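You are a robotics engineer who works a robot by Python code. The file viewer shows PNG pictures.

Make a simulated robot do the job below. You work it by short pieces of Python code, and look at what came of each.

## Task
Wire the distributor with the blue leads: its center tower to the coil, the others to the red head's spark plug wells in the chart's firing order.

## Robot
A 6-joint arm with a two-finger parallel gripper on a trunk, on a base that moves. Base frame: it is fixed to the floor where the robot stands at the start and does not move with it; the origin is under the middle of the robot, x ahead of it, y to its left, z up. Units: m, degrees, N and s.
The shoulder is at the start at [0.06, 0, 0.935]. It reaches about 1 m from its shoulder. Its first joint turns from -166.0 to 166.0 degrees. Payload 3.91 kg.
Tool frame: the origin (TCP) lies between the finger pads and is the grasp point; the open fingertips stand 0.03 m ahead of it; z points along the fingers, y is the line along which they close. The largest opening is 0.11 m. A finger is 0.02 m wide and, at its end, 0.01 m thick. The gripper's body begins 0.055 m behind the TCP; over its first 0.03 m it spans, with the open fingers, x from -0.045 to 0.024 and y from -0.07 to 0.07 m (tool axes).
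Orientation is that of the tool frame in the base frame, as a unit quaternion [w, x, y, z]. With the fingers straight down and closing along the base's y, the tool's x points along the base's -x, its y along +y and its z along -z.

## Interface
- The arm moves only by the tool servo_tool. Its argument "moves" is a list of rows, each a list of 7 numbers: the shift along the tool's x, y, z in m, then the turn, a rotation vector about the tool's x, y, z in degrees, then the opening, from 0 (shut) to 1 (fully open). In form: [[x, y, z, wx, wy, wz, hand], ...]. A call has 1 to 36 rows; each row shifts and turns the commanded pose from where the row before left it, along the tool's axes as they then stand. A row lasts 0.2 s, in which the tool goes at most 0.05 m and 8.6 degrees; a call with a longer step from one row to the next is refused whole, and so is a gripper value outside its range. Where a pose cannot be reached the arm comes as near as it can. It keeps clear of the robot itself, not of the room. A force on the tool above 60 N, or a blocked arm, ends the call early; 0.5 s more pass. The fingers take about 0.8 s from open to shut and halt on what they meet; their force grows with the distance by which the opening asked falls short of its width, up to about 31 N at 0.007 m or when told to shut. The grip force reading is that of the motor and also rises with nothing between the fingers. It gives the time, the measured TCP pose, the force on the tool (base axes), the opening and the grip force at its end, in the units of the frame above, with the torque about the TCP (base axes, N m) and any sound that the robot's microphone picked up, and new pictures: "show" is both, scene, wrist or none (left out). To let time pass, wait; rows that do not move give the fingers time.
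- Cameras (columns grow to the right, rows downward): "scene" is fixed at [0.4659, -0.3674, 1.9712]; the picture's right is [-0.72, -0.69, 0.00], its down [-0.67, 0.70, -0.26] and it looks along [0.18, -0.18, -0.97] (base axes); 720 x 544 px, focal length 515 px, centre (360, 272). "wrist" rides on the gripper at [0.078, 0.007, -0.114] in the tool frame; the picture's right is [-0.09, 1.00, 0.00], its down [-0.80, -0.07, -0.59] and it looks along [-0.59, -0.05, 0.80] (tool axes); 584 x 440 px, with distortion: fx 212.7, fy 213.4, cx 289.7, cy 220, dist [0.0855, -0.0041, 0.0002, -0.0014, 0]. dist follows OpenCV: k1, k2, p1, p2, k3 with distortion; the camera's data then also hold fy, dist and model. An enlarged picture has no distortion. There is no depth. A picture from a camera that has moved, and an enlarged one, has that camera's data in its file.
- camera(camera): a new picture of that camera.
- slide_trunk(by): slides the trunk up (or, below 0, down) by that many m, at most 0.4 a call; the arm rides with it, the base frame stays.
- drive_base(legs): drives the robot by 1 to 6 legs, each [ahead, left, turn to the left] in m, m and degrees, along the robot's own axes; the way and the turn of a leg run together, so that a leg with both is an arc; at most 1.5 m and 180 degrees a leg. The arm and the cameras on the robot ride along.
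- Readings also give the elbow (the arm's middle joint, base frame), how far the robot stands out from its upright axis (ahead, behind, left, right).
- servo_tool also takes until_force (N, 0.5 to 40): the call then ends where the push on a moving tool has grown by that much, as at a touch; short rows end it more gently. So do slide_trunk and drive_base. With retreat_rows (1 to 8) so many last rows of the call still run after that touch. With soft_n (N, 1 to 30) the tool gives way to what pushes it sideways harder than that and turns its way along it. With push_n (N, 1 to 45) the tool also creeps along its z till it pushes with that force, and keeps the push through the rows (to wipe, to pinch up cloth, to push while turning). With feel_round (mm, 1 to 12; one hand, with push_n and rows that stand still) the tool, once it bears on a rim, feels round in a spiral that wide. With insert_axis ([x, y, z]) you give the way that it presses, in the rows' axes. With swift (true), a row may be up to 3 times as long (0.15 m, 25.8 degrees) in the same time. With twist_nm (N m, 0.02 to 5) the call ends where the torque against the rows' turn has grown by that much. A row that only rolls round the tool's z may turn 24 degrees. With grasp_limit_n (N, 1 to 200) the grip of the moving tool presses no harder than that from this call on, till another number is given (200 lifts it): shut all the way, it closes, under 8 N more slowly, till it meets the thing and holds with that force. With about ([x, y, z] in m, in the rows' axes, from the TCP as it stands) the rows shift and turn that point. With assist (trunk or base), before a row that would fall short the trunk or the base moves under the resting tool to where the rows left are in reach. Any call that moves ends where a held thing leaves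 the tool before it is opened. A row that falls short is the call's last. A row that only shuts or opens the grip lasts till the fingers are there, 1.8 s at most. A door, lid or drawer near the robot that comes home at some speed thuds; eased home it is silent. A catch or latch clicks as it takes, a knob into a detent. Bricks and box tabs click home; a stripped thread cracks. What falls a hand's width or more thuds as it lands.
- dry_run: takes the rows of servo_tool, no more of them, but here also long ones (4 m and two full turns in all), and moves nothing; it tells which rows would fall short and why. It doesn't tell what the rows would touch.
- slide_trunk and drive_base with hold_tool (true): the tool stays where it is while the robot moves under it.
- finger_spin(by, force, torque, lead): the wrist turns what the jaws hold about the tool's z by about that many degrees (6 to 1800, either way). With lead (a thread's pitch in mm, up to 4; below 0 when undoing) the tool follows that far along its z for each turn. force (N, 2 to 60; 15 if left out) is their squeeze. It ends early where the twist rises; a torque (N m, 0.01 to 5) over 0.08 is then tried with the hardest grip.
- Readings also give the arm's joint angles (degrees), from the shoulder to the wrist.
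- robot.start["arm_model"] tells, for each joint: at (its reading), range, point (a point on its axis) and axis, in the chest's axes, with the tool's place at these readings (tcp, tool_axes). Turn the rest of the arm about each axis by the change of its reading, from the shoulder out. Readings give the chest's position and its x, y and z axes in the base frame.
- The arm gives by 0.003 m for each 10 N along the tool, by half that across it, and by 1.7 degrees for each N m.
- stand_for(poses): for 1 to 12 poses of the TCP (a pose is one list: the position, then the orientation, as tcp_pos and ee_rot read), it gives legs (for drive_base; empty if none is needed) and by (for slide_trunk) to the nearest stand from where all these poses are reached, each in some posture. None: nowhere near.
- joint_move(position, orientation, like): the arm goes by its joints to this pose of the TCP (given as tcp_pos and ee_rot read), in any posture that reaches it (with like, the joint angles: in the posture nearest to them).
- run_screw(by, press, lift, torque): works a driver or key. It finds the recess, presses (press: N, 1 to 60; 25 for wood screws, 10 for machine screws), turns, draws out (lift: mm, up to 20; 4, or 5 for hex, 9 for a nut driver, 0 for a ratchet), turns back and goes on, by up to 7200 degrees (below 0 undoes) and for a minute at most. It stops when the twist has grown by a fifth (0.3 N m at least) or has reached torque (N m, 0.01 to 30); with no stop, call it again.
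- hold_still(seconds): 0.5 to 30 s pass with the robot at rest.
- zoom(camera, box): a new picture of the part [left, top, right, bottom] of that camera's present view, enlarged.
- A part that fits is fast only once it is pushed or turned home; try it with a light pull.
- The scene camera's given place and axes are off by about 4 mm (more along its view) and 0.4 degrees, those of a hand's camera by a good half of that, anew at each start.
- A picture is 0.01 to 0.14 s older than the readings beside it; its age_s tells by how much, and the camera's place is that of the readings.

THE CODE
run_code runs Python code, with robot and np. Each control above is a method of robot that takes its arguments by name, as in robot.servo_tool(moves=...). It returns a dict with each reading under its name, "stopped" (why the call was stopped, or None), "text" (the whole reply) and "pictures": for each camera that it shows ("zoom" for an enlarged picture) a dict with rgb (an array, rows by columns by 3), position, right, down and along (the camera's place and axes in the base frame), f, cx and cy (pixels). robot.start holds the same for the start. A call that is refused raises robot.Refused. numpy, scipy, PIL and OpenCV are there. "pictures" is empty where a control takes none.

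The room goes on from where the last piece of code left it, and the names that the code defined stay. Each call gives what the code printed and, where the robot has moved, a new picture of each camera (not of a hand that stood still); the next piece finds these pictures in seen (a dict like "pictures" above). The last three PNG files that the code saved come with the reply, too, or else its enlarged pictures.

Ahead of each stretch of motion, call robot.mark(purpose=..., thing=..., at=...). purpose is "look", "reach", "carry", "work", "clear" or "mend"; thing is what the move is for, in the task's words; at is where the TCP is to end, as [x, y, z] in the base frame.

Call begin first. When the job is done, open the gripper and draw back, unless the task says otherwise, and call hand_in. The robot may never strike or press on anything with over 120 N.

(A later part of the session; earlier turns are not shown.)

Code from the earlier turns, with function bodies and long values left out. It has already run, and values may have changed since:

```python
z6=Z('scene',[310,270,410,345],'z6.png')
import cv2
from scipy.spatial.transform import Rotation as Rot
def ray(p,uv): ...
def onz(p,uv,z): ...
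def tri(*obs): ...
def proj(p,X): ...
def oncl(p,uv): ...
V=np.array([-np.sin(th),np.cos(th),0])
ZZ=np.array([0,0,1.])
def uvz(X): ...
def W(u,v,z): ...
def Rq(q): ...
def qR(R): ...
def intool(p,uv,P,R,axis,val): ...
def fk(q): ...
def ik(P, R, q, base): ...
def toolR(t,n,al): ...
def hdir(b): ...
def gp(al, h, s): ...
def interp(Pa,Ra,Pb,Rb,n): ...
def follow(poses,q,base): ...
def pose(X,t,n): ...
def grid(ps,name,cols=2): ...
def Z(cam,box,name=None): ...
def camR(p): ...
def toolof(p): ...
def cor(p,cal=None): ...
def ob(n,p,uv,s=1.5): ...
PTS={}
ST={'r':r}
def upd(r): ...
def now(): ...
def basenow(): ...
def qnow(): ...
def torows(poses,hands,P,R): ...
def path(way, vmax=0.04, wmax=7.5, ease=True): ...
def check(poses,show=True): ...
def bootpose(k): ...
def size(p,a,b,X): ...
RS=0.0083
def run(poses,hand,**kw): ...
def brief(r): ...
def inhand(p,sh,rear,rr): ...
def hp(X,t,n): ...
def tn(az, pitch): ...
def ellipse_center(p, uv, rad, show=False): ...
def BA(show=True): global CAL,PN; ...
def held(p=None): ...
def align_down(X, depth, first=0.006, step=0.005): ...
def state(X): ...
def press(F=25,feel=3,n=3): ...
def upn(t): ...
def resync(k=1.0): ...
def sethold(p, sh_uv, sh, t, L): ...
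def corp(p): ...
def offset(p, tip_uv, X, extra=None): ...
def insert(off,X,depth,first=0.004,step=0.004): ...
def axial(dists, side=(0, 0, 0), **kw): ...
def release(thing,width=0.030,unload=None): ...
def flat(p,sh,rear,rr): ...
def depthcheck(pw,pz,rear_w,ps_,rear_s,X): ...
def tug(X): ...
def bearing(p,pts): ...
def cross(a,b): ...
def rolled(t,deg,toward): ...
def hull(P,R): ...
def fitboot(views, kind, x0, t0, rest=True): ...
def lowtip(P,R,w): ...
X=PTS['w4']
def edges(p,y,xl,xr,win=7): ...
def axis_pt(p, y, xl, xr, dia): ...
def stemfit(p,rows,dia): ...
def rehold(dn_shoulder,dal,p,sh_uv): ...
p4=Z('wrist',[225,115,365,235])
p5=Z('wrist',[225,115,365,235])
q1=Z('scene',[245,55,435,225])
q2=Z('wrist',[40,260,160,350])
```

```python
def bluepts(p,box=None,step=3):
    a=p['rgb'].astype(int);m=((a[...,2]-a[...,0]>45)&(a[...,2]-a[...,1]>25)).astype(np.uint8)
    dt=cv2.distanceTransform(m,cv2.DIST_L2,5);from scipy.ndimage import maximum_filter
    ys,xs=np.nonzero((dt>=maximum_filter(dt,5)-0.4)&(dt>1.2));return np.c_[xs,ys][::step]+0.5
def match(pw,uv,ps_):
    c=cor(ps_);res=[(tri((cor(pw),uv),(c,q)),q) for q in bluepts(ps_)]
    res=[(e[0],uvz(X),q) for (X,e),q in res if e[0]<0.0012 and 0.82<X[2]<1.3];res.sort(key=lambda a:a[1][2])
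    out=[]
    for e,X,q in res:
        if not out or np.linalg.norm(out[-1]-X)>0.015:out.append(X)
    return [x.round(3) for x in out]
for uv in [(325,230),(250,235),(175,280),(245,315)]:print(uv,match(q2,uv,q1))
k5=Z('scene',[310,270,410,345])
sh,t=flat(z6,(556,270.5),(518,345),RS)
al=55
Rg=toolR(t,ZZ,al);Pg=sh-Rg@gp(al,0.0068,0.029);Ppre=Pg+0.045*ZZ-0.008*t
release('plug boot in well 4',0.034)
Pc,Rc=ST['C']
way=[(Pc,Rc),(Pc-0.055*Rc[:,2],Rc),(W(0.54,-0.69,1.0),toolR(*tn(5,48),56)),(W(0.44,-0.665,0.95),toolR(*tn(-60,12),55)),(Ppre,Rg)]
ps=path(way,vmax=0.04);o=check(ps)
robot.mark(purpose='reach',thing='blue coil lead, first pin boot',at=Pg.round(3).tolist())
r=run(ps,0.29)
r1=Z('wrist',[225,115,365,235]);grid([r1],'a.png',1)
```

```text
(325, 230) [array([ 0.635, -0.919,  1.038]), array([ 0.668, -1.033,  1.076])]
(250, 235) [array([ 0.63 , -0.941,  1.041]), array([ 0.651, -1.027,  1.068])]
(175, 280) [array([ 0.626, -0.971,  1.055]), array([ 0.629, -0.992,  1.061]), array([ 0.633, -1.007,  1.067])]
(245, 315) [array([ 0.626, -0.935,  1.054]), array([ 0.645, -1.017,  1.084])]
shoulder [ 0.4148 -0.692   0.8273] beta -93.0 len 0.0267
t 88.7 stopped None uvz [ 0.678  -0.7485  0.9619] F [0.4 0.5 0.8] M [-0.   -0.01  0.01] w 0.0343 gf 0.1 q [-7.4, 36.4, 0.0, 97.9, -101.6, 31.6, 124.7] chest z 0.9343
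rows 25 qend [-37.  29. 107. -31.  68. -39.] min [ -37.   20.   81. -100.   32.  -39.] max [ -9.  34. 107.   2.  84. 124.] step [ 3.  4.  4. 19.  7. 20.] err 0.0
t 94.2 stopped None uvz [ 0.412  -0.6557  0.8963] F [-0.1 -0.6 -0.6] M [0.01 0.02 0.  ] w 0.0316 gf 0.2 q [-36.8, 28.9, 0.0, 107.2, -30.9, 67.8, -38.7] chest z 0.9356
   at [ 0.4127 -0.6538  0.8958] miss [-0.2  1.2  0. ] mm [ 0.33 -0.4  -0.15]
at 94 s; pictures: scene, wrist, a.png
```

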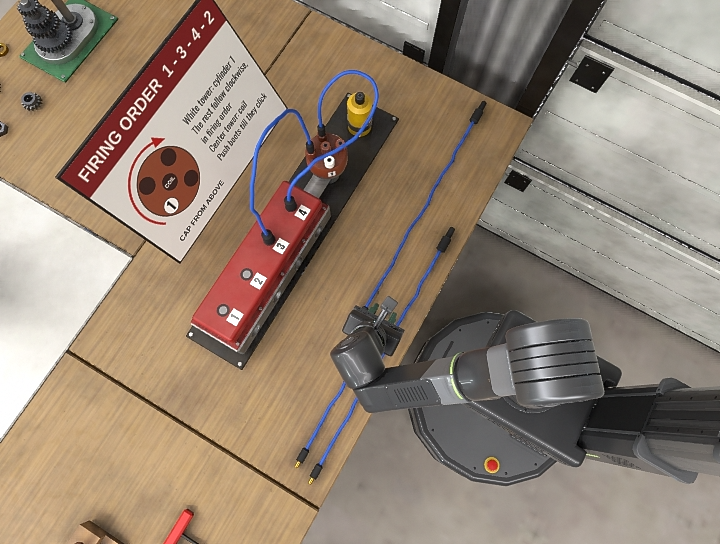

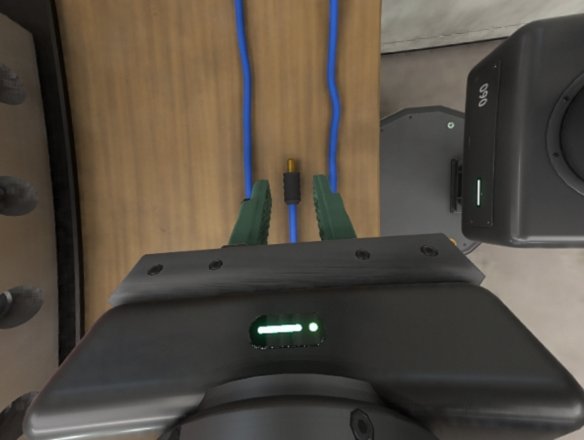

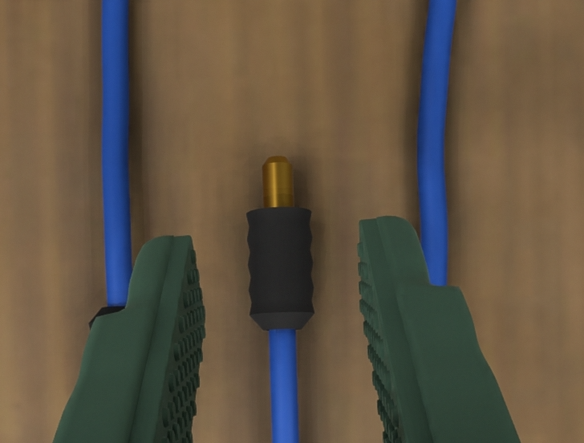

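```python
sh2,t2=flat(r1,(279,211),(282,315),RS)
t=(t+2*t2);t/=np.linalg.norm(t);sh=(sh+sh2)/2
resync(0.8)
Rg=toolR(t,ZZ,al);Pg=sh-Rg@gp(al,0.0068,0.029)
r=run(path([ST['C'],(Pg,Rg)],vmax=0.018),0.28)
r2=Z('wrist',[240,135,340,235]);grid([r2],'a.png',1);print(proj(cor(r2),sh),proj(cor(r2),sh-0.027*t))
```

```text
shoulder [ 0.4151 -0.6916  0.8273] beta -90.4 len 0.0267
t 95.6 stopped None uvz [ 0.4145 -0.6646  0.8505] F [ 0.   0.5 -0.5] M [ 0.01 -0.02 -0.03] w 0.0316 gf 0.0 q [-35.2, 34.6, 0.0, 109.1, -32.9, 62.1, -33.9] chest z 0.9356
   at [ 0.4147 -0.6642  0.8501] miss [ 0.3 -1.4 -0.7] mm [-0.15  0.22  0.22]
[292.7901 178.2601] [306.0867 337.9712]
at 96 s; pictures: scene, wrist, a.png
```

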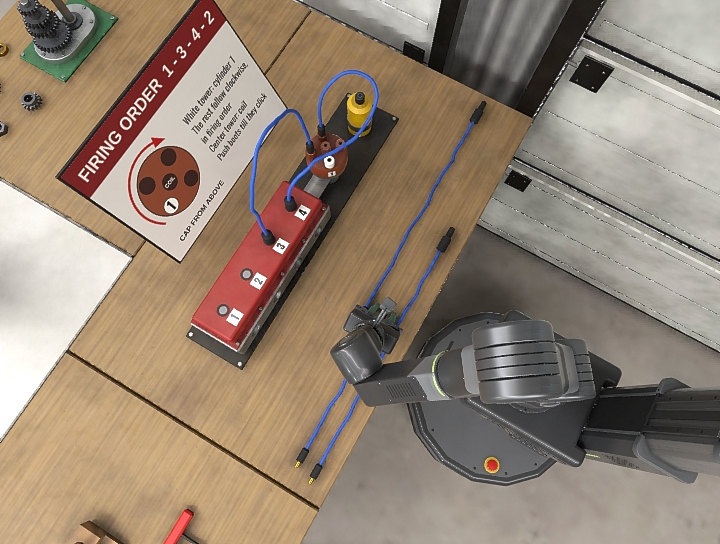

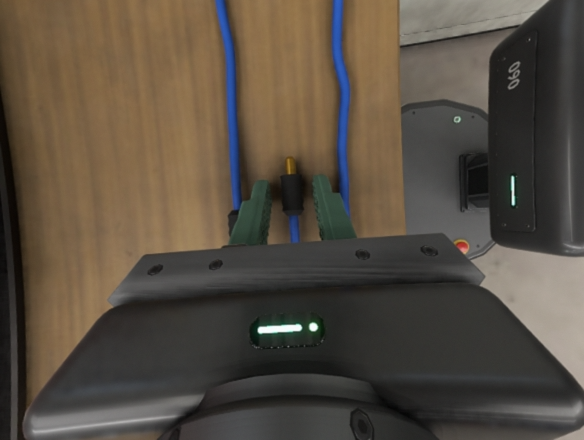

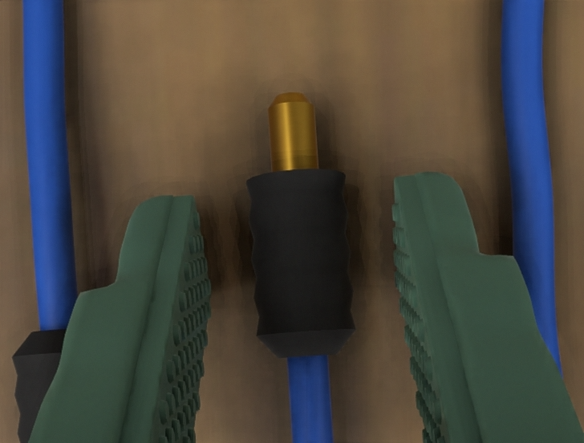

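```python
Pc,Rc=ST['C'];Pn=Pc-0.0017*t
r=run([(Pn,Rc)]*5,[0.26,0,0,0,0])
r3=Z('wrist',[240,135,340,235]);grid([r3],'a.png',1)
```

```text
t 96.9 stopped None uvz [ 0.4134 -0.6628  0.8507] F [-0.8  1.3  1.6] M [-0.03 -0.   -0.05] w 0.0146 gf 31.2 q [-35.4, 34.7, 0.0, 108.8, -32.6, 62.5, -33.9] chest z 0.9356
    ['mean force: [-0.84, 0.01, 1.27]']
   at [ 0.4134 -0.6633  0.852 ] miss [-0.8 -2.1  1.2] mm [-0.09  0.31  0.01]
at 97 s; pictures: scene, wrist, a.png
```

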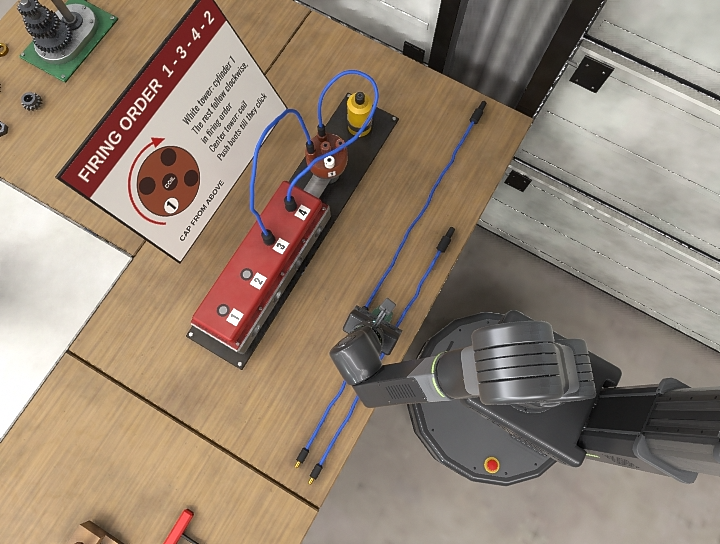

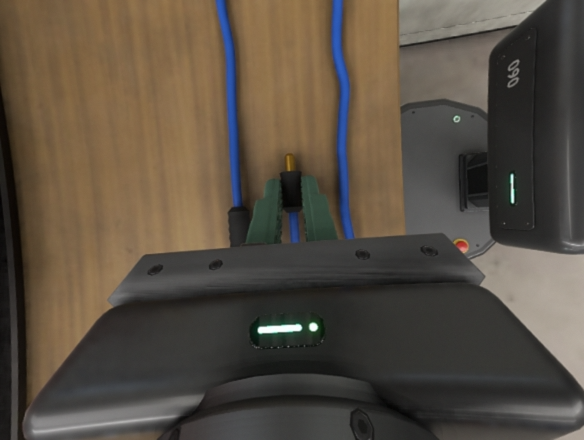

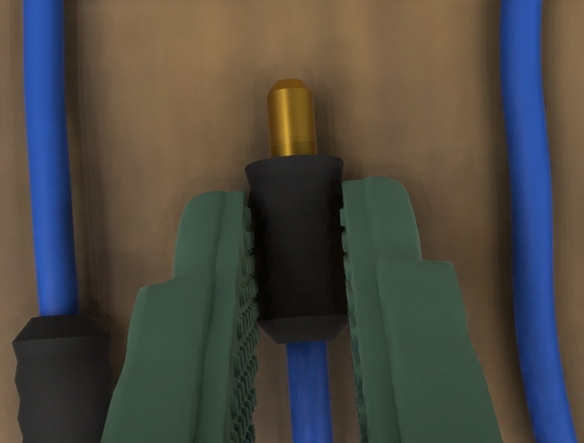

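```python
def holdlike(s,a,L,p,sh_uv):
    P,R=toolof(p);ta=np.array([np.sin(np.radians(a)),0,np.cos(np.radians(a))]);sethold(p,sh_uv,P+R@np.array(s),R@ta,L)
holdlike([0.011,0,0.0357],55.2,0.013,r3,(294.5,163))
X=PTS['coil'];be=-45
def tilt(az,pitch,beta):
    t_=tn(az,pitch)[0];return t_,tn(beta,pitch)[1]
way=[ST['C'],hp(W(0.416,-0.72,0.92),*tn(-90,12)),hp(W(0.445,-0.90,1.02),*tilt(-100,38,-82)),hp(W(0.56,-1.055,1.02),*tilt(-135,58,-55))]
ps=path(way,vmax=0.04);o=check(ps);print(min(hull(*p)[:,1].min() for p in ps))
robot.mark(purpose='carry',thing='blue coil lead, pin boot to the coil',at=hp(X,*tn(be,90))[0].round(3).tolist())
r=run(ps,0)
s1=Z('scene',[300,60,500,260]);grid([s1],'b.png',1)
```

```text
hold [0.0114 0.0007 0.036 ] alpha 55.2 tip clearance 0.0046 depth 0.0073
rows 16 qend [  44.   39.   54.   48.   88. -132.] min [ -34.   10.   54.  -31.   63. -132.] max [ 44.  39. 108.  48.  88. -37.] step [ 8.  5.  6.  8.  3. 10.] err 0.0
-1.228643633404546
t 101.2 stopped None uvz [ 0.5418 -1.0634  1.0535] F [-0.7  0.5  0.4] M [-0.04 -0.04  0.01] w 0.0146 gf 31.3 q [43.8, 37.8, 0.0, 54.5, 47.4, 87.6, -131.3] chest z 0.9345
   at [ 0.5414 -1.0626  1.0531] miss [0.6 2.  2. ] mm [0.22 0.32 0.14]
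at 102 s; pictures: scene, wrist, b.png
```

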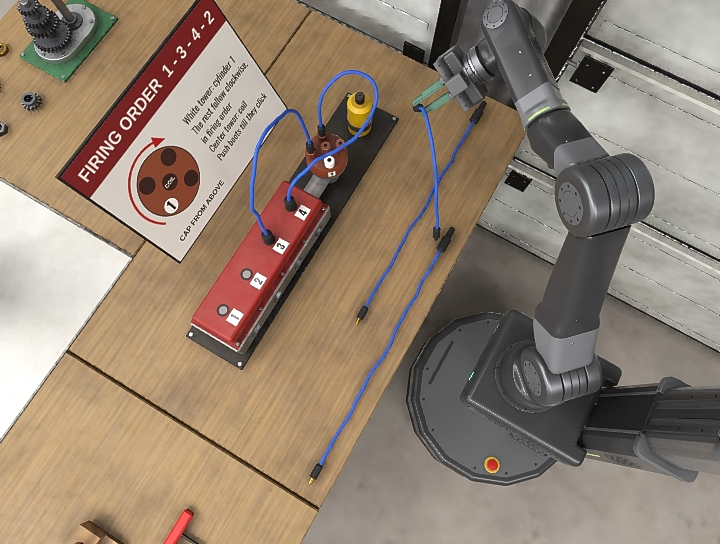

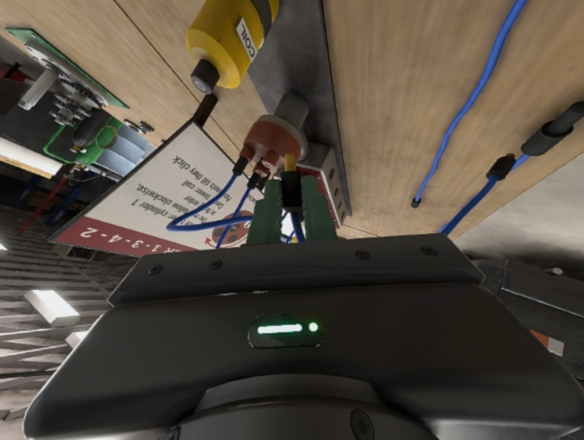

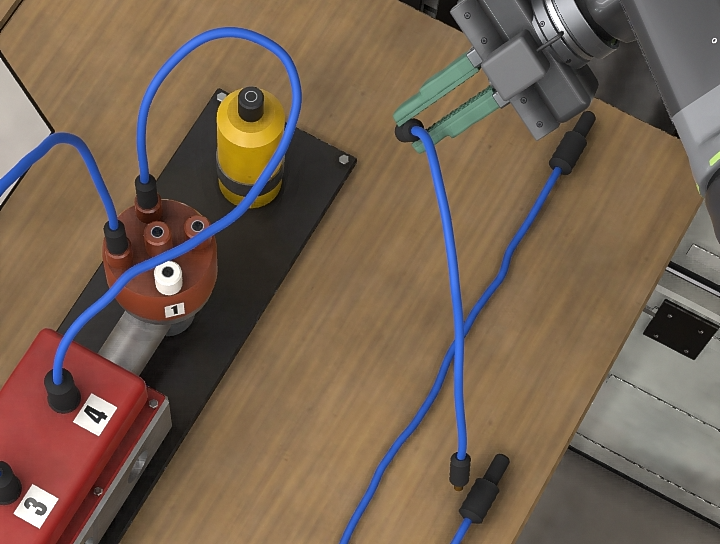

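```python
s2=Z('wrist',[150,130,290,250]);s3=Z('wrist',[450,125,560,225]);grid([s2,s3],'a.png')
pw=robot.camera(camera='wrist')['pictures']['wrist'];pw['cam']='wrist'
print('tail',uvz(tri((cor(pw),(501,167)),(cor(s1),(460,470)))[0]))
for uv in [(235,176),(222,195),(205,207),(185,216),(170,226),(190,229),(215,225),(240,219)]:print(uv,match(pw,uv,s1))
```

```text
tail [ 0.401  -0.8889  0.8733]
(235, 176) [array([ 0.745, -0.905,  0.986])]
(222, 195) [array([ 0.752, -0.904,  1.025]), array([ 0.724, -0.932,  1.031]), array([ 0.64, -1.02,  1.05])]
(205, 207) [array([ 0.777, -0.898,  1.055])]
(185, 216) [array([ 0.66 , -1.028,  1.083]), array([ 0.725, -0.97 ,  1.084]), array([ 0.66 , -1.028,  1.084]), array([ 0.724, -0.972,  1.084]), array([ 0.662, -1.027,  1.084]), array([ 0.723, -0.974,  1.085])]
(170, 226) [array([ 0.679, -1.02 ,  1.099]), array([ 0.692, -1.011,  1.101]), array([ 0.71 , -0.995,  1.101]), array([ 0.697, -1.007,  1.101])]
(190, 229) [array([ 0.655, -1.02 ,  1.094]), array([ 0.72 , -0.957,  1.097])]
(215, 225) [array([ 0.777, -0.854,  1.075]), array([ 0.746, -0.89 ,  1.077]), array([ 0.716, -0.923,  1.077]), array([ 0.637, -1.012,  1.08 ])]
(240, 219) [array([ 0.717, -0.874,  1.049]), array([ 0.629, -0.99 ,  1.061])]
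at 105 s; pictures: a.png
```

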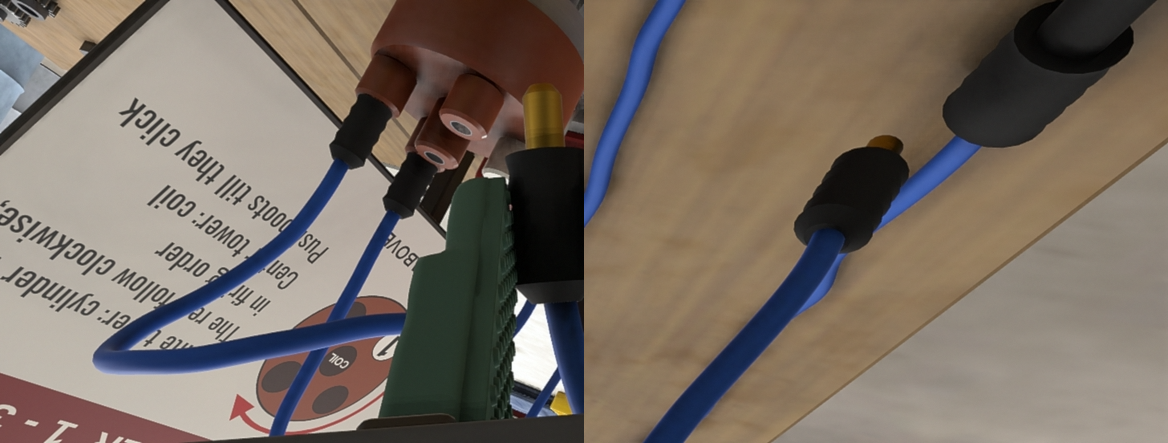

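```python
be=-48;X=PTS['coil'];resync(0.5)
way=[ST['C'],hp(W(0.65,-1.068,1.0),*tilt(-155,72,-50)),hp(X+0.027*ZZ+0.012*hdir(-10),*tilt(-158,86,be)),hp(X+0.021*ZZ,*tn(be,90))]
ps=path(way,vmax=0.025,wmax=5);o=check(ps);print(min(hull(*p)[:,1].min() for p in ps))
r=run(ps,0);state(X)
t1_=Z('wrist',[240,105,340,205]);t2_=Z('scene',[315,55,405,123]);grid([t1_],'a.png',1);grid([t2_],'b.png',1)
```

```text
rows 11 qend [ 38.  58.  29.  55.  89. -85.] min [  38.   40.   29.   49.   86. -130.] max [ 44.  58.  53.  60.  89. -85.] step [1. 3. 3. 3. 2. 6.] err 0.0
-1.2447931378837953
t 110.1 stopped None uvz [ 0.684  -1.078   1.0092] F [0.  0.  0.3] M [-0.05  0.   -0.02] w 0.0145 gf 31.1 q [38.5, 57.1, 0.0, 29.7, 55.1, 89.2, -85.5] chest z 0.9347
   at [ 0.685  -1.075   1.0102] miss [-0.9 -0.3  1.1] mm [ 0.14 -0.01 -0.02]
   shoulder rel socket mm [-0.9 -0.4 22.1] tip [-0.9 -0.4  9.1] axis [ 0.0013 -0.001  -1.    ]
at 111 s; pictures: scene, wrist, a.png, b.png
```

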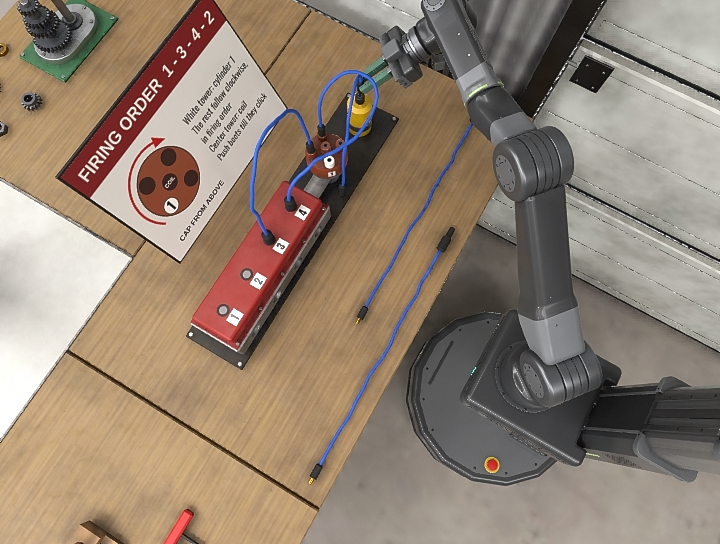

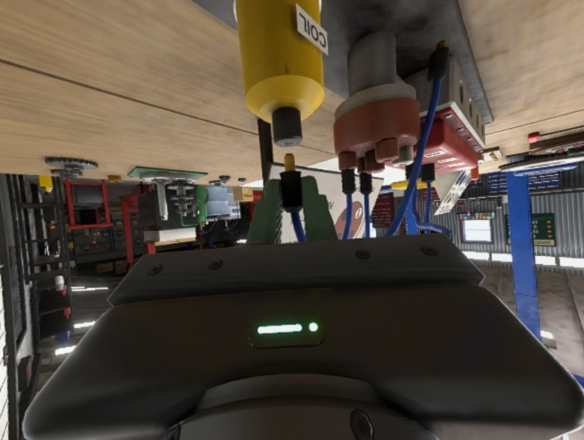

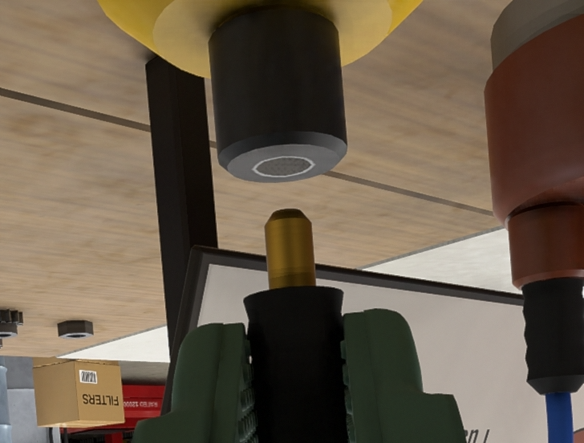

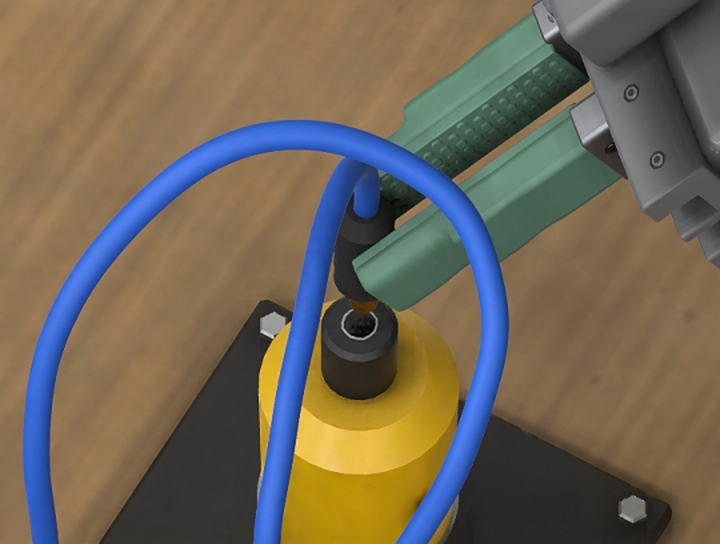

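```python
t3_=Z('wrist',[390,25,490,125]);t4_=Z('scene',[295,140,385,208]);grid([t3_],'a.png',1);grid([t4_],'b.png',1)
e=ellipse_center(t1_,(283,166),(30,10,-4));print(e);ob('coil',t1_,e[0],1.2)
ob('coil',t2_,(359.5,325),1.5)
BA(['coil','tc']);X=PTS['coil'];state(X)
off=offset(t1_,(287.5,214),X)
dc=depthcheck(t1_,r3,(304,319),t2_,(365.5,221),X)
```

```text
(array([283.6114, 166.631 ]), ((283.11138916015625, 166.13096618652344), (19.34766960144043, 57.22517776489258), 85.15420532226562), 72)
coil [ 0.7007 -1.0569  0.9585] sd [0.5 0.6 0.5]
tc [ 0.7    -0.9076  0.968 ] sd [0.4 0.5 0.5]
cal {'scene': array([ 0.0015, -0.0001, -0.0071, -0.0006,  0.0043, -0.0072]), 'wrist': array([-0.0009,  0.001 , -0.0008,  0.0014, -0.0031,  0.0056])} cost 29.8 291
pose noise rms [0.2541 0.2635 0.1977 0.8117 1.1693 0.4627]
big residuals mm [('Cbn', 'wrist', array([ 0.7, -1.5])), ('Cpn', 'wrist', array([-1.3, -0.3])), ('Bpn', 'wrist', array([-1. , -0.8])), ('Eps', 'scene', array([ 0.2, -0.9])), ('D2r', 'scene', array([-0.2,  1.1])), ('t2', 'wrist', array([ 1.3, -0.1])), ('tc', 'wrist', array([-1.3,  0.1])), ('fing', '', array([-1.3,  0.5])), ('fing', '', array([-1.2,  0.9])), ('fing', '', array([-1.2,  0.1]))]
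   shoulder rel socket mm [-0.7 -0.6 21.8] tip [-0.7 -0.7  8.8] axis [ 0.0013 -0.001  -1.    ]
tip rel socket mm [-0.81 -0.78  8.2 ]
rear by two views [-1.   -1.04 47.67] [0.0003 0.0003]
at 113 s; pictures: a.png, b.png
```

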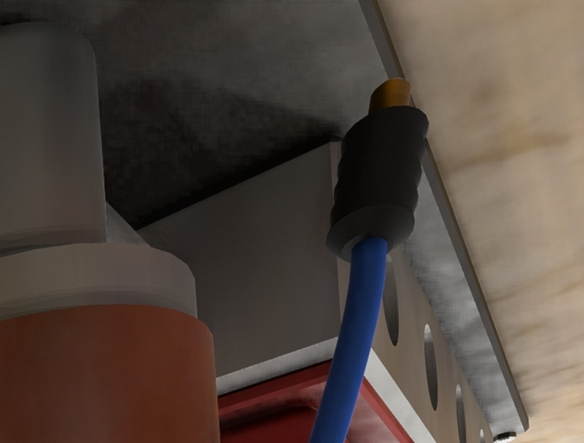

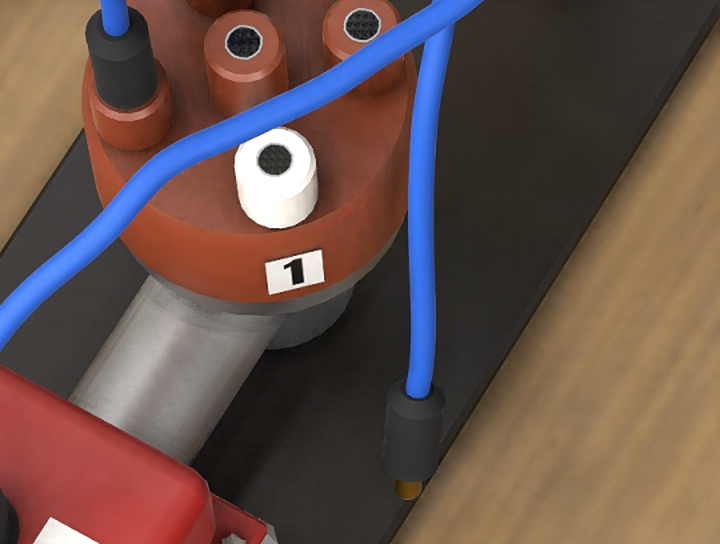

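```python
sh,t=fitboot([(t3_,(392,85),(385,128),(371,233)),(t4_,(408,492),(411,467),(415,402))],'pin',W(0.63,-0.87,0.87),W(0,0.3,-0.9),rest=False)
for uv in [(340,440)]:print(match(t3_,uv,t4_))
sfull=Z('scene',[300,60,420,210]);pw=robot.camera(camera='wrist')['pictures']['wrist'];pw['cam']='wrist'
for uv in [(434,100),(425,140),(413,180),(400,215)]:print(uv,match(pw,uv,sfull))
```

```text
shoulder [ 0.6244 -0.8635  0.8578] pitch 71.6 beta 70.9 res [ 0.   0.4 -1.7  1.   1.2  0.6 -1.1 -0.4  0.4 -1.5 -2.2 -1.4 -0.2]
[array([ 0.632, -0.885,  0.933])]
(434, 100) [array([ 0.642, -0.897,  0.906])]
(425, 140) [array([ 0.647, -0.908,  0.946])]
(413, 180) [array([ 0.701, -0.761,  0.97 ]), array([ 0.659, -0.917,  0.986]), array([ 0.652, -0.938,  0.988]), array([ 0.646, -0.956,  0.989]), array([ 0.643, -0.972,  0.992])]
(400, 215) [array([ 0.64 , -1.012,  1.018]), array([ 0.66, -0.95,  1.02])]
at 114 s; pictures: 214_zoom.png
```

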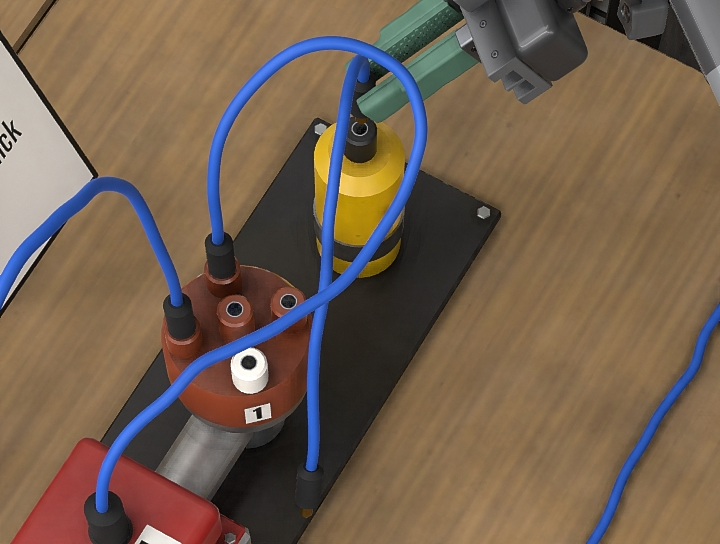

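```python
robot.mark(purpose='work',thing='blue coil lead, push pin boot into the coil',at=hp(X,*tn(be,90))[0].round(3).tolist())
r=run(insert(off,X,-0.007,step=0.003),0,until_force=24);state(X)
u1=Z('wrist',[240,125,340,225]);grid([u1],'a.png',1)
```

```text
t 116.1 stopped None uvz [ 0.6847 -1.0746  0.986 ] F [-1.   1.8 13.3] M [ 0.23 -0.08  0.08] w 0.0145 gf 31.1 q [38.5, 58.4, 0.0, 31.0, 55.6, 87.8, -87.9] chest z 0.9359
    ['heard: snap']
   at [ 0.6842 -1.0762  0.9869] miss [-2.6 -2.3  6. ] mm [ 0.02 -0.52 -0.17]
   shoulder rel socket mm [-1.4 -1.6 -1.3] tip [ -1.3  -1.5 -14.3] axis [ 0.0067  0.006  -1.    ]
at 116 s; pictures: scene, wrist, a.png
```

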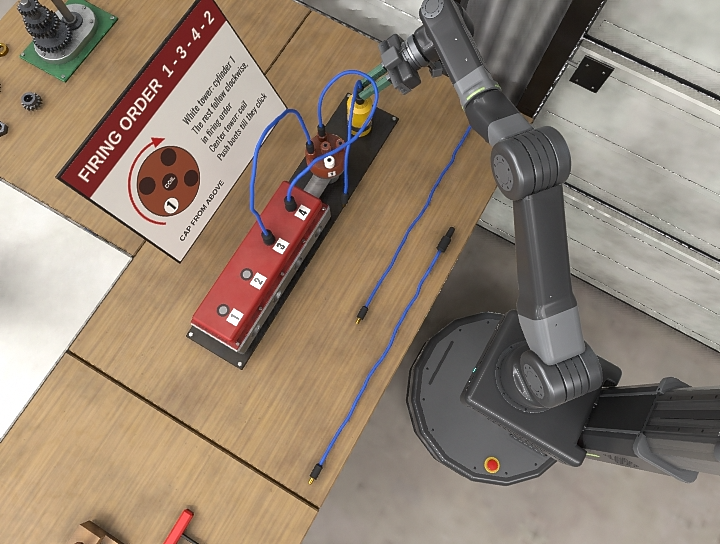

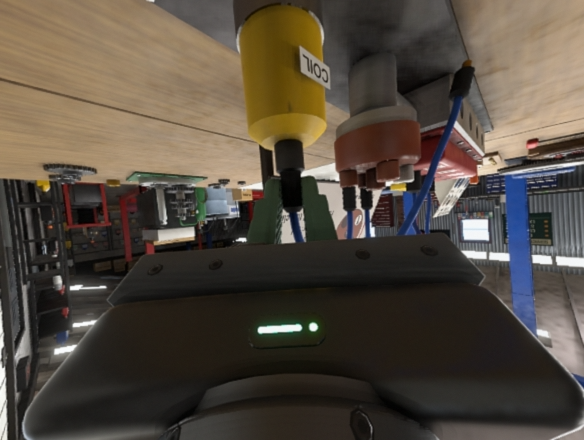

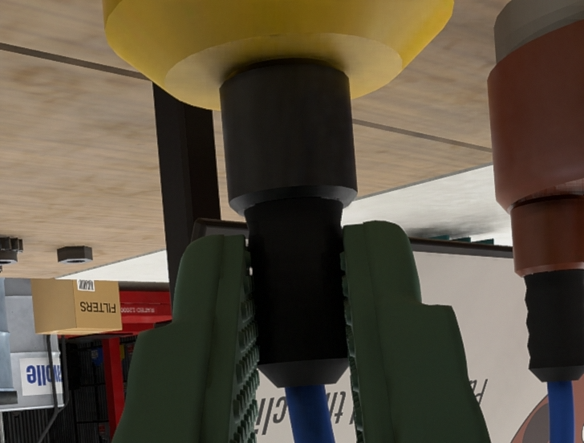

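```python
def tug(X):
    F0=max(ST['r']['wrist_force'][2],0);tot=(F0+4)/2100
    n=4;r=axial([-tot/n]*n+[0,0],until_force=7);state(X);return r
r=tug(X)
u2=Z('wrist',[415,35,505,125]);u3=Z('scene',[300,155,390,223]);grid([cv2.convertScaleAbs(u2['rgb'],alpha=1.8)],'a.png',1);grid([cv2.convertScaleAbs(u3['rgb'],alpha=1.8)],'b.png',1)
```

```text
t 117.8 stopped stopped in row 5: the force on the tool changed by as much as was asked; the commanded pose now lies on the row's line, as far along as the tool got uvz [ 0.6849 -1.0753  0.9873] F [-2.6  0.9 -0.2] M [0.01 0.06 0.08] w 0.0145 gf 31.2 q [38.3, 58.4, 0.0, 30.5, 55.1, 88.6, -87.1] chest z 0.9348
    ["stopped in row 5: the force on the tool changed by as much as was asked; the commanded pose now lies on the row's line, as far along as the tool got"]
   shoulder rel socket mm [-0.9 -0.7 -0.6] tip [ -1.   -0.6 -13.6] axis [-0.0081  0.0061 -0.9999]
at 118 s; pictures: scene, wrist, a.png, b.png
```

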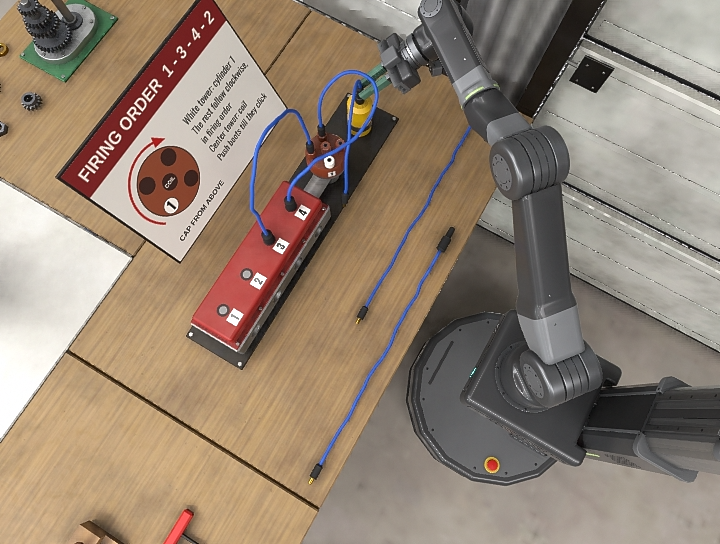

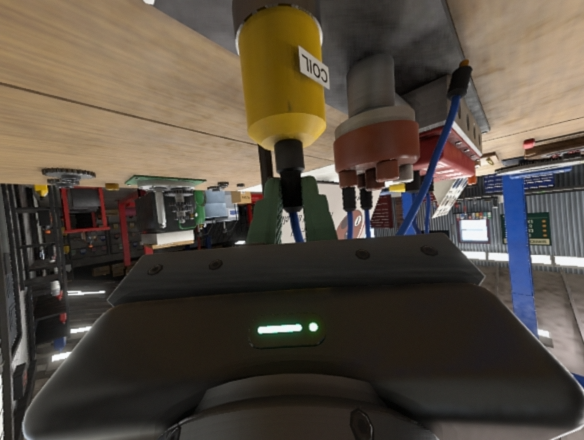

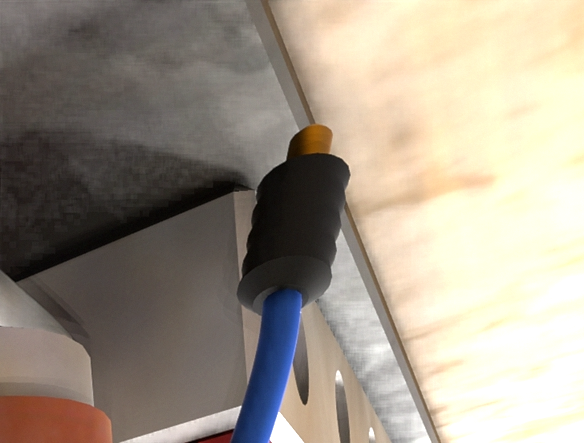

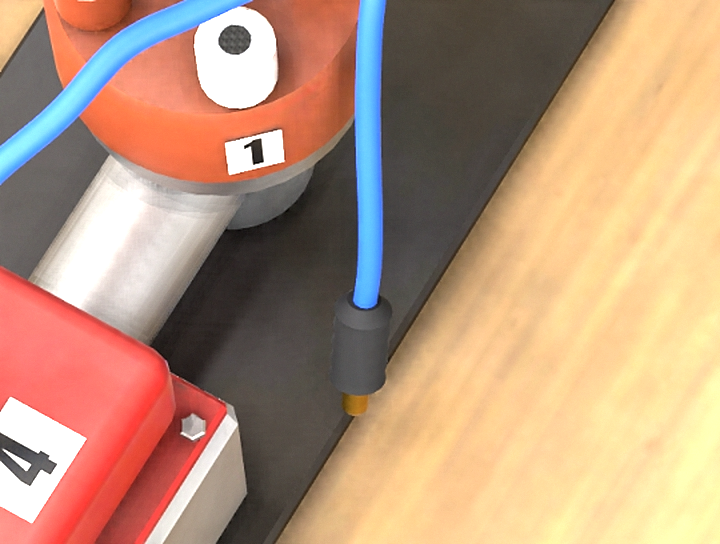

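```python
VW=[(u2,(313,133),(304,178),(284.5,285)),(u3,(355,407),(358,378),(363,313))]
sh,t=fitboot(VW,'pin',sh,t,rest=False)
al=55
for b_ in (-20,-10,0,10,25):
    Rg=toolR(t,hdir(b_),al);Pg=sh-Rg@gp(al,0.0085,0.0295)
    q,e=ik(Pg,Rg,[10,45,80,30,30,-30],basenow());q2,e2=ik(Pg,Rg,[10,45,80,-30,30,30],basenow())
    h=hull(Pg,Rg);print(b_,q.round(0),round(e,4),q2.round(0),round(e2,4),'low',h[:,2].min().round(3),'z axis',uvz(Rg[:,2]))
for b_ in (-25,-15,-5,5,35):
    P_,R_=hp(PTS['tc'],*tn(b_,90));print('tc',b_,ik(P_,R_,[15,35,75,40,25,-50],basenow())[0].round(0))
```

```text
shoulder [ 0.6233 -0.8547  0.8519] pitch 67.3 beta 70.8 res [ 0.  -0.1 -1.6  0.   0.6  0.6 -0.  -0.1  0.8 -0.6  0.  -0.4 -1. ]
-20 [ 28.  42.  84.  75.  52. -86.] 0.0 [ 28.  42.  84.  75.  52. -86.] 0.0001 low 0.85 z axis [ 0.6976  0.4873 -0.5253]
-10 [ 25.  39.  87.  75.  42. -79.] 0.0001 [ 25.  39.  87.  75.  42. -79.] 0.0 low 0.86 z axis [ 0.7291  0.3697 -0.576 ]
0 [ 21.  37.  89.  72.  32. -69.] 0.0 [ 21.  37.  89.  72.  32. -69.] 0.0 low 0.866 z axis [ 0.7398  0.2469 -0.6259]
10 [ 16.  35.  91.  63.  22. -52.] 0.0 [ 16.  35.  91.  63.  22. -52.] 0.0 low 0.873 z axis [ 0.7287  0.121  -0.674 ]
25 [ 6. 34. 98.  3.  5. 22.] 0.0 [ 6. 34. 98.  3.  5. 22.] 0.0 low 0.884 z axis [ 0.669  -0.0675 -0.7402]
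tc -25 [ 24.  37.  68.  56.  48. -79.]
tc -15 [ 21.  34.  73.  54.  37. -71.]
tc -5 [ 17.  32.  77.  47.  25. -57.]
tc 5 [ 12.  32.  81.  26.  13. -29.]
tc 35 [  7.  34.  93. -87.  23. 103.]
at 118 s; pictures: none, as the robot has not moved
```

```python
b0=-12
Rg=toolR(t,hdir(b0),al);Pg=sh-Rg@gp(al,0.0085,0.0295)
nn=Rg@np.array([np.cos(np.radians(al)),0,-np.sin(np.radians(al))]);Ppre=Pg+0.04*nn
release('pin boot in the coil',0.030)
Pc,Rc=ST['C']
Rm=Rot.from_rotvec(0.65*Rot.from_matrix(Rg@Rc.T).as_rotvec()).as_matrix()@Rc
way=[(Pc,Rc),(Pc-0.045*Rc[:,2],Rc),(W(0.555,-1.03,0.97),Rm),(Ppre+0.02*nn+0.01*ZZ-0.015*V,Rg),(Ppre,Rg)]
ps=path(way,vmax=0.038);o=check(ps);print(min(hull(*p)[:,1].min() for p in ps))
robot.mark(purpose='reach',thing='blue coil lead, second pin boot',at=Pg.round(3).tolist())
r=run(ps,0.31)
v1=Z('wrist',[230,120,350,240]);v2=Z('scene',[300,155,390,223]);grid([cv2.convertScaleAbs(v1['rgb'],alpha=1.6)],'a.png',1);grid([cv2.convertScaleAbs(v2['rgb'],alpha=1.6)],'b.png',1)
```

```text
t 118.3 stopped None uvz [ 0.6854 -1.0763  0.9858] F [ 0.6 -0.5 -0.1] M [ 0.03  0.01 -0.01] w 0.0294 gf 0.1 q [38.3, 58.5, 0.0, 30.3, 55.1, 88.6, -87.0] chest z 0.9348
    ['mean force: [-1.22, 0.59, -0.05]']
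rows 12 qend [ 29.  37.  91.  76.  46. -84.] min [ 29.  35.  29.  55.  46. -87.] max [ 44.  59.  92.  76.  93. -79.] step [ 3.  6. 12.  4.  7.  3.] err 0.0
-1.2471021231990025
t 121.2 stopped None uvz [ 0.5656 -0.8775  0.8813] F [-0.8 -0.2 -0.3] M [-0.01  0.   -0.02] w 0.0345 gf 0.1 q [29.0, 36.7, 0.0, 91.3, 75.9, 46.0, -84.5] chest z 0.9348
   at [ 0.5664 -0.8789  0.8815] miss [-0.5  0.4 -0.4] mm [ 0.23 -0.07 -0.02]
at 121 s; pictures: scene, wrist, a.png, b.png
```

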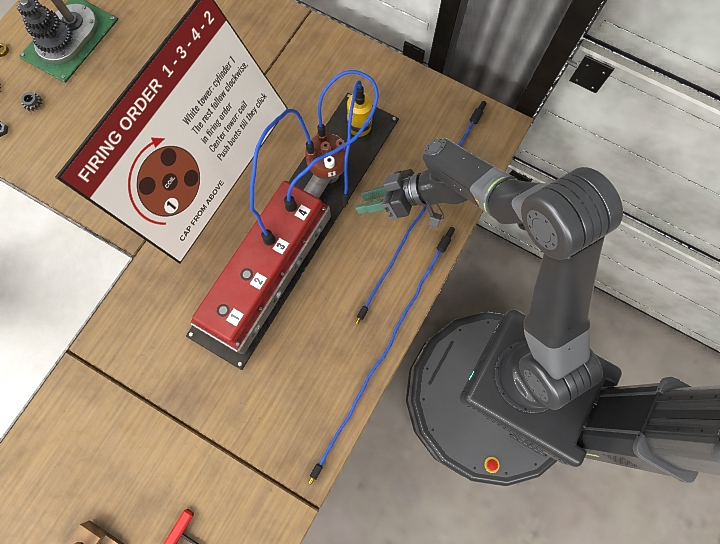

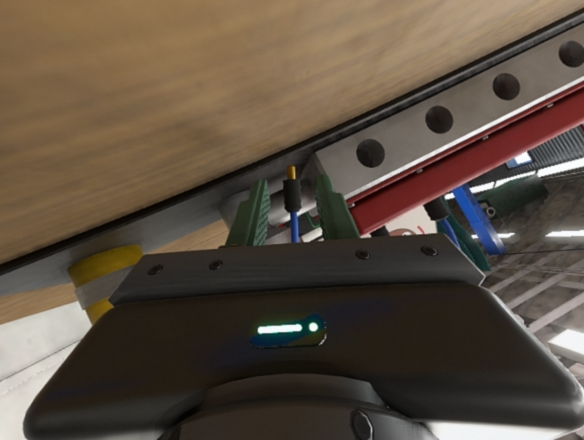

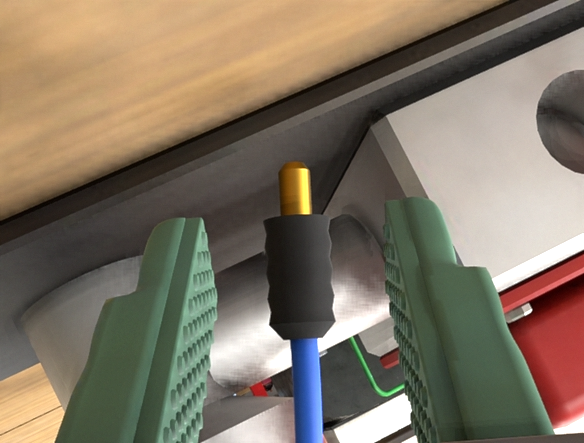

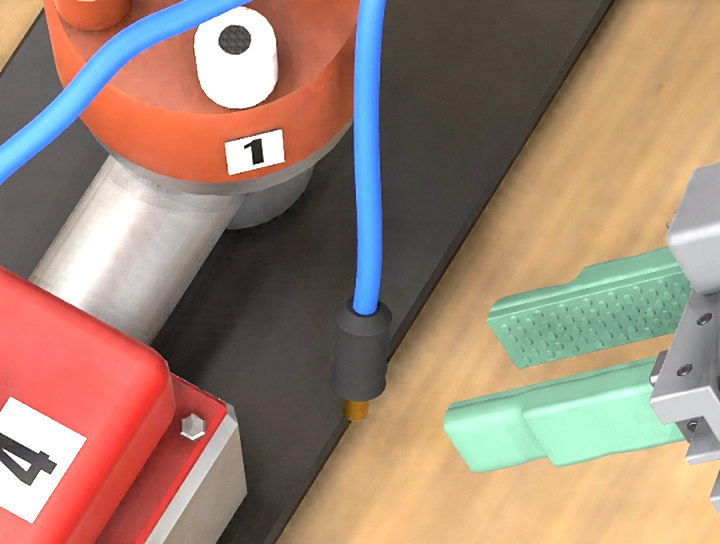

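```python
sh,t=fitboot([(v1,(294,166),(296.5,218),(302.5,323)),(v2,(355,412),(358,384),(363,319))],'pin',sh,t,rest=False)
resync(0.8)
Rg=toolR(t,hdir(b0),al);Pg=sh-Rg@gp(al,0.0085,0.0295)
r=run(path([ST['C'],(Pg,Rg)],vmax=0.018),0.29)
v3=Z('wrist',[240,135,340,235]);v4=Z('scene',[300,155,390,223]);grid([cv2.convertScaleAbs(v3['rgb'],alpha=1.6)],'a.png',1);grid([cv2.convertScaleAbs(v4['rgb'],alpha=1.6)],'b.png',1);print(proj(cor(v3),sh),proj(cor(v3),sh-0.027*t))
```

```text
shoulder [ 0.6229 -0.8542  0.8496] pitch 67.3 beta 72.2 res [-0.  -0.4 -0.7  0.1 -1.4  1.3  0.3 -0.1  0.7 -0.3 -0.7  0.6 -1.6]
t 122.6 stopped None uvz [ 0.6044 -0.8699  0.878 ] F [ 0.  -0.4  1.6] M [-0.01 -0.04  0.03] w 0.032 gf 0.0 q [26.1, 40.0, 0.0, 86.4, 76.5, 44.6, -82.0] chest z 0.9363
   at [ 0.6044 -0.8715  0.877 ] miss [-0.7 -1.6 -0.6] mm [-0.27 -0.11  0.08]
[298.6588 165.5362] [311.8026 325.6192]
at 123 s; pictures: scene, wrist, a.png, b.png
```

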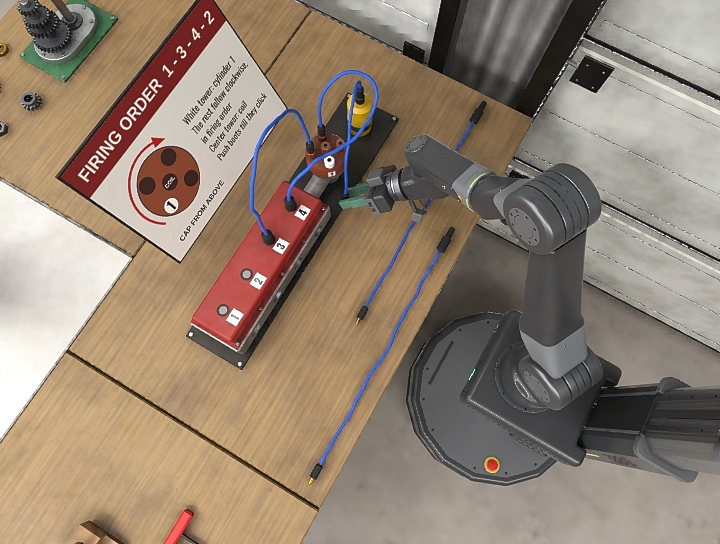

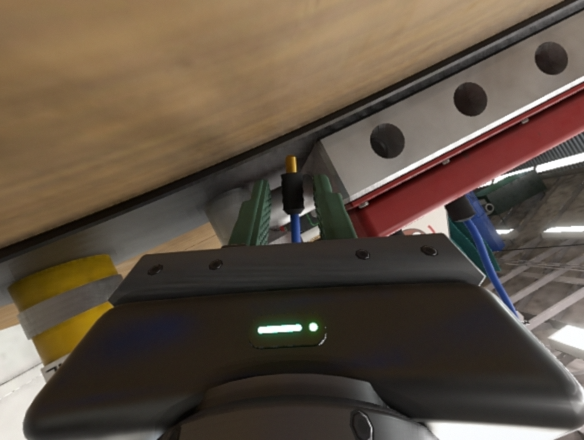

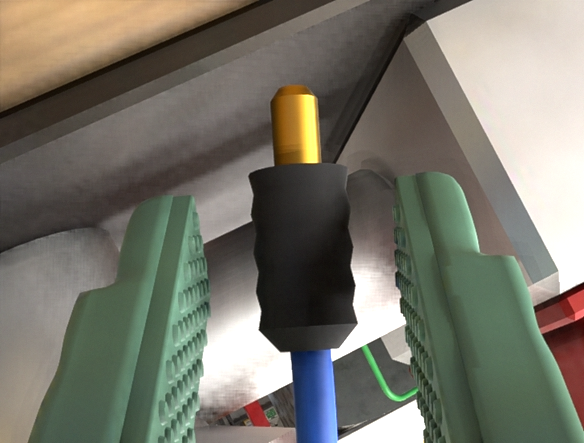

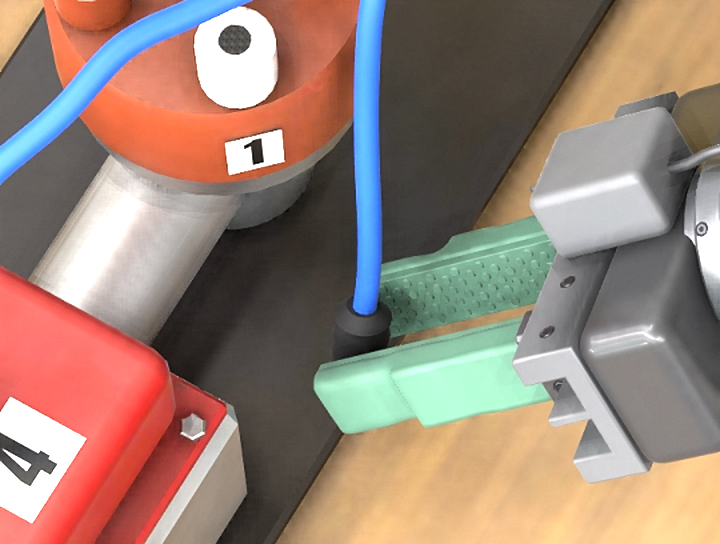

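```python
Pc,Rc=ST['C'];Pn=Pc-0.0006*t+0.0005*Rc[:,1]
r=run([(Pn,Rc)]*5,[0.26,0,0,0,0])
v5=Z('wrist',[240,135,340,235]);v6=Z('scene',[300,155,390,223]);grid([cv2.convertScaleAbs(v5['rgb'],alpha=1.6)],'a.png',1);grid([cv2.convertScaleAbs(v6['rgb'],alpha=1.6)],'b.png',1)
```

```text
t 124.0 stopped None uvz [ 0.6044 -0.8701  0.8788] F [-0.1 -0.3 -0.3] M [ 0.01 -0.01 -0.02] w 0.0158 gf 31.5 q [26.0, 39.7, 0.0, 86.6, 76.4, 44.4, -81.9] chest z 0.9363
    ['mean force: [0.0, 0.27, 0.05]']
   at [ 0.6042 -0.8698  0.8799] miss [-0.9 -0.2  1.5] mm [-0.08 -0.09 -0.11]
at 124 s; pictures: scene, wrist, a.png, b.png
```

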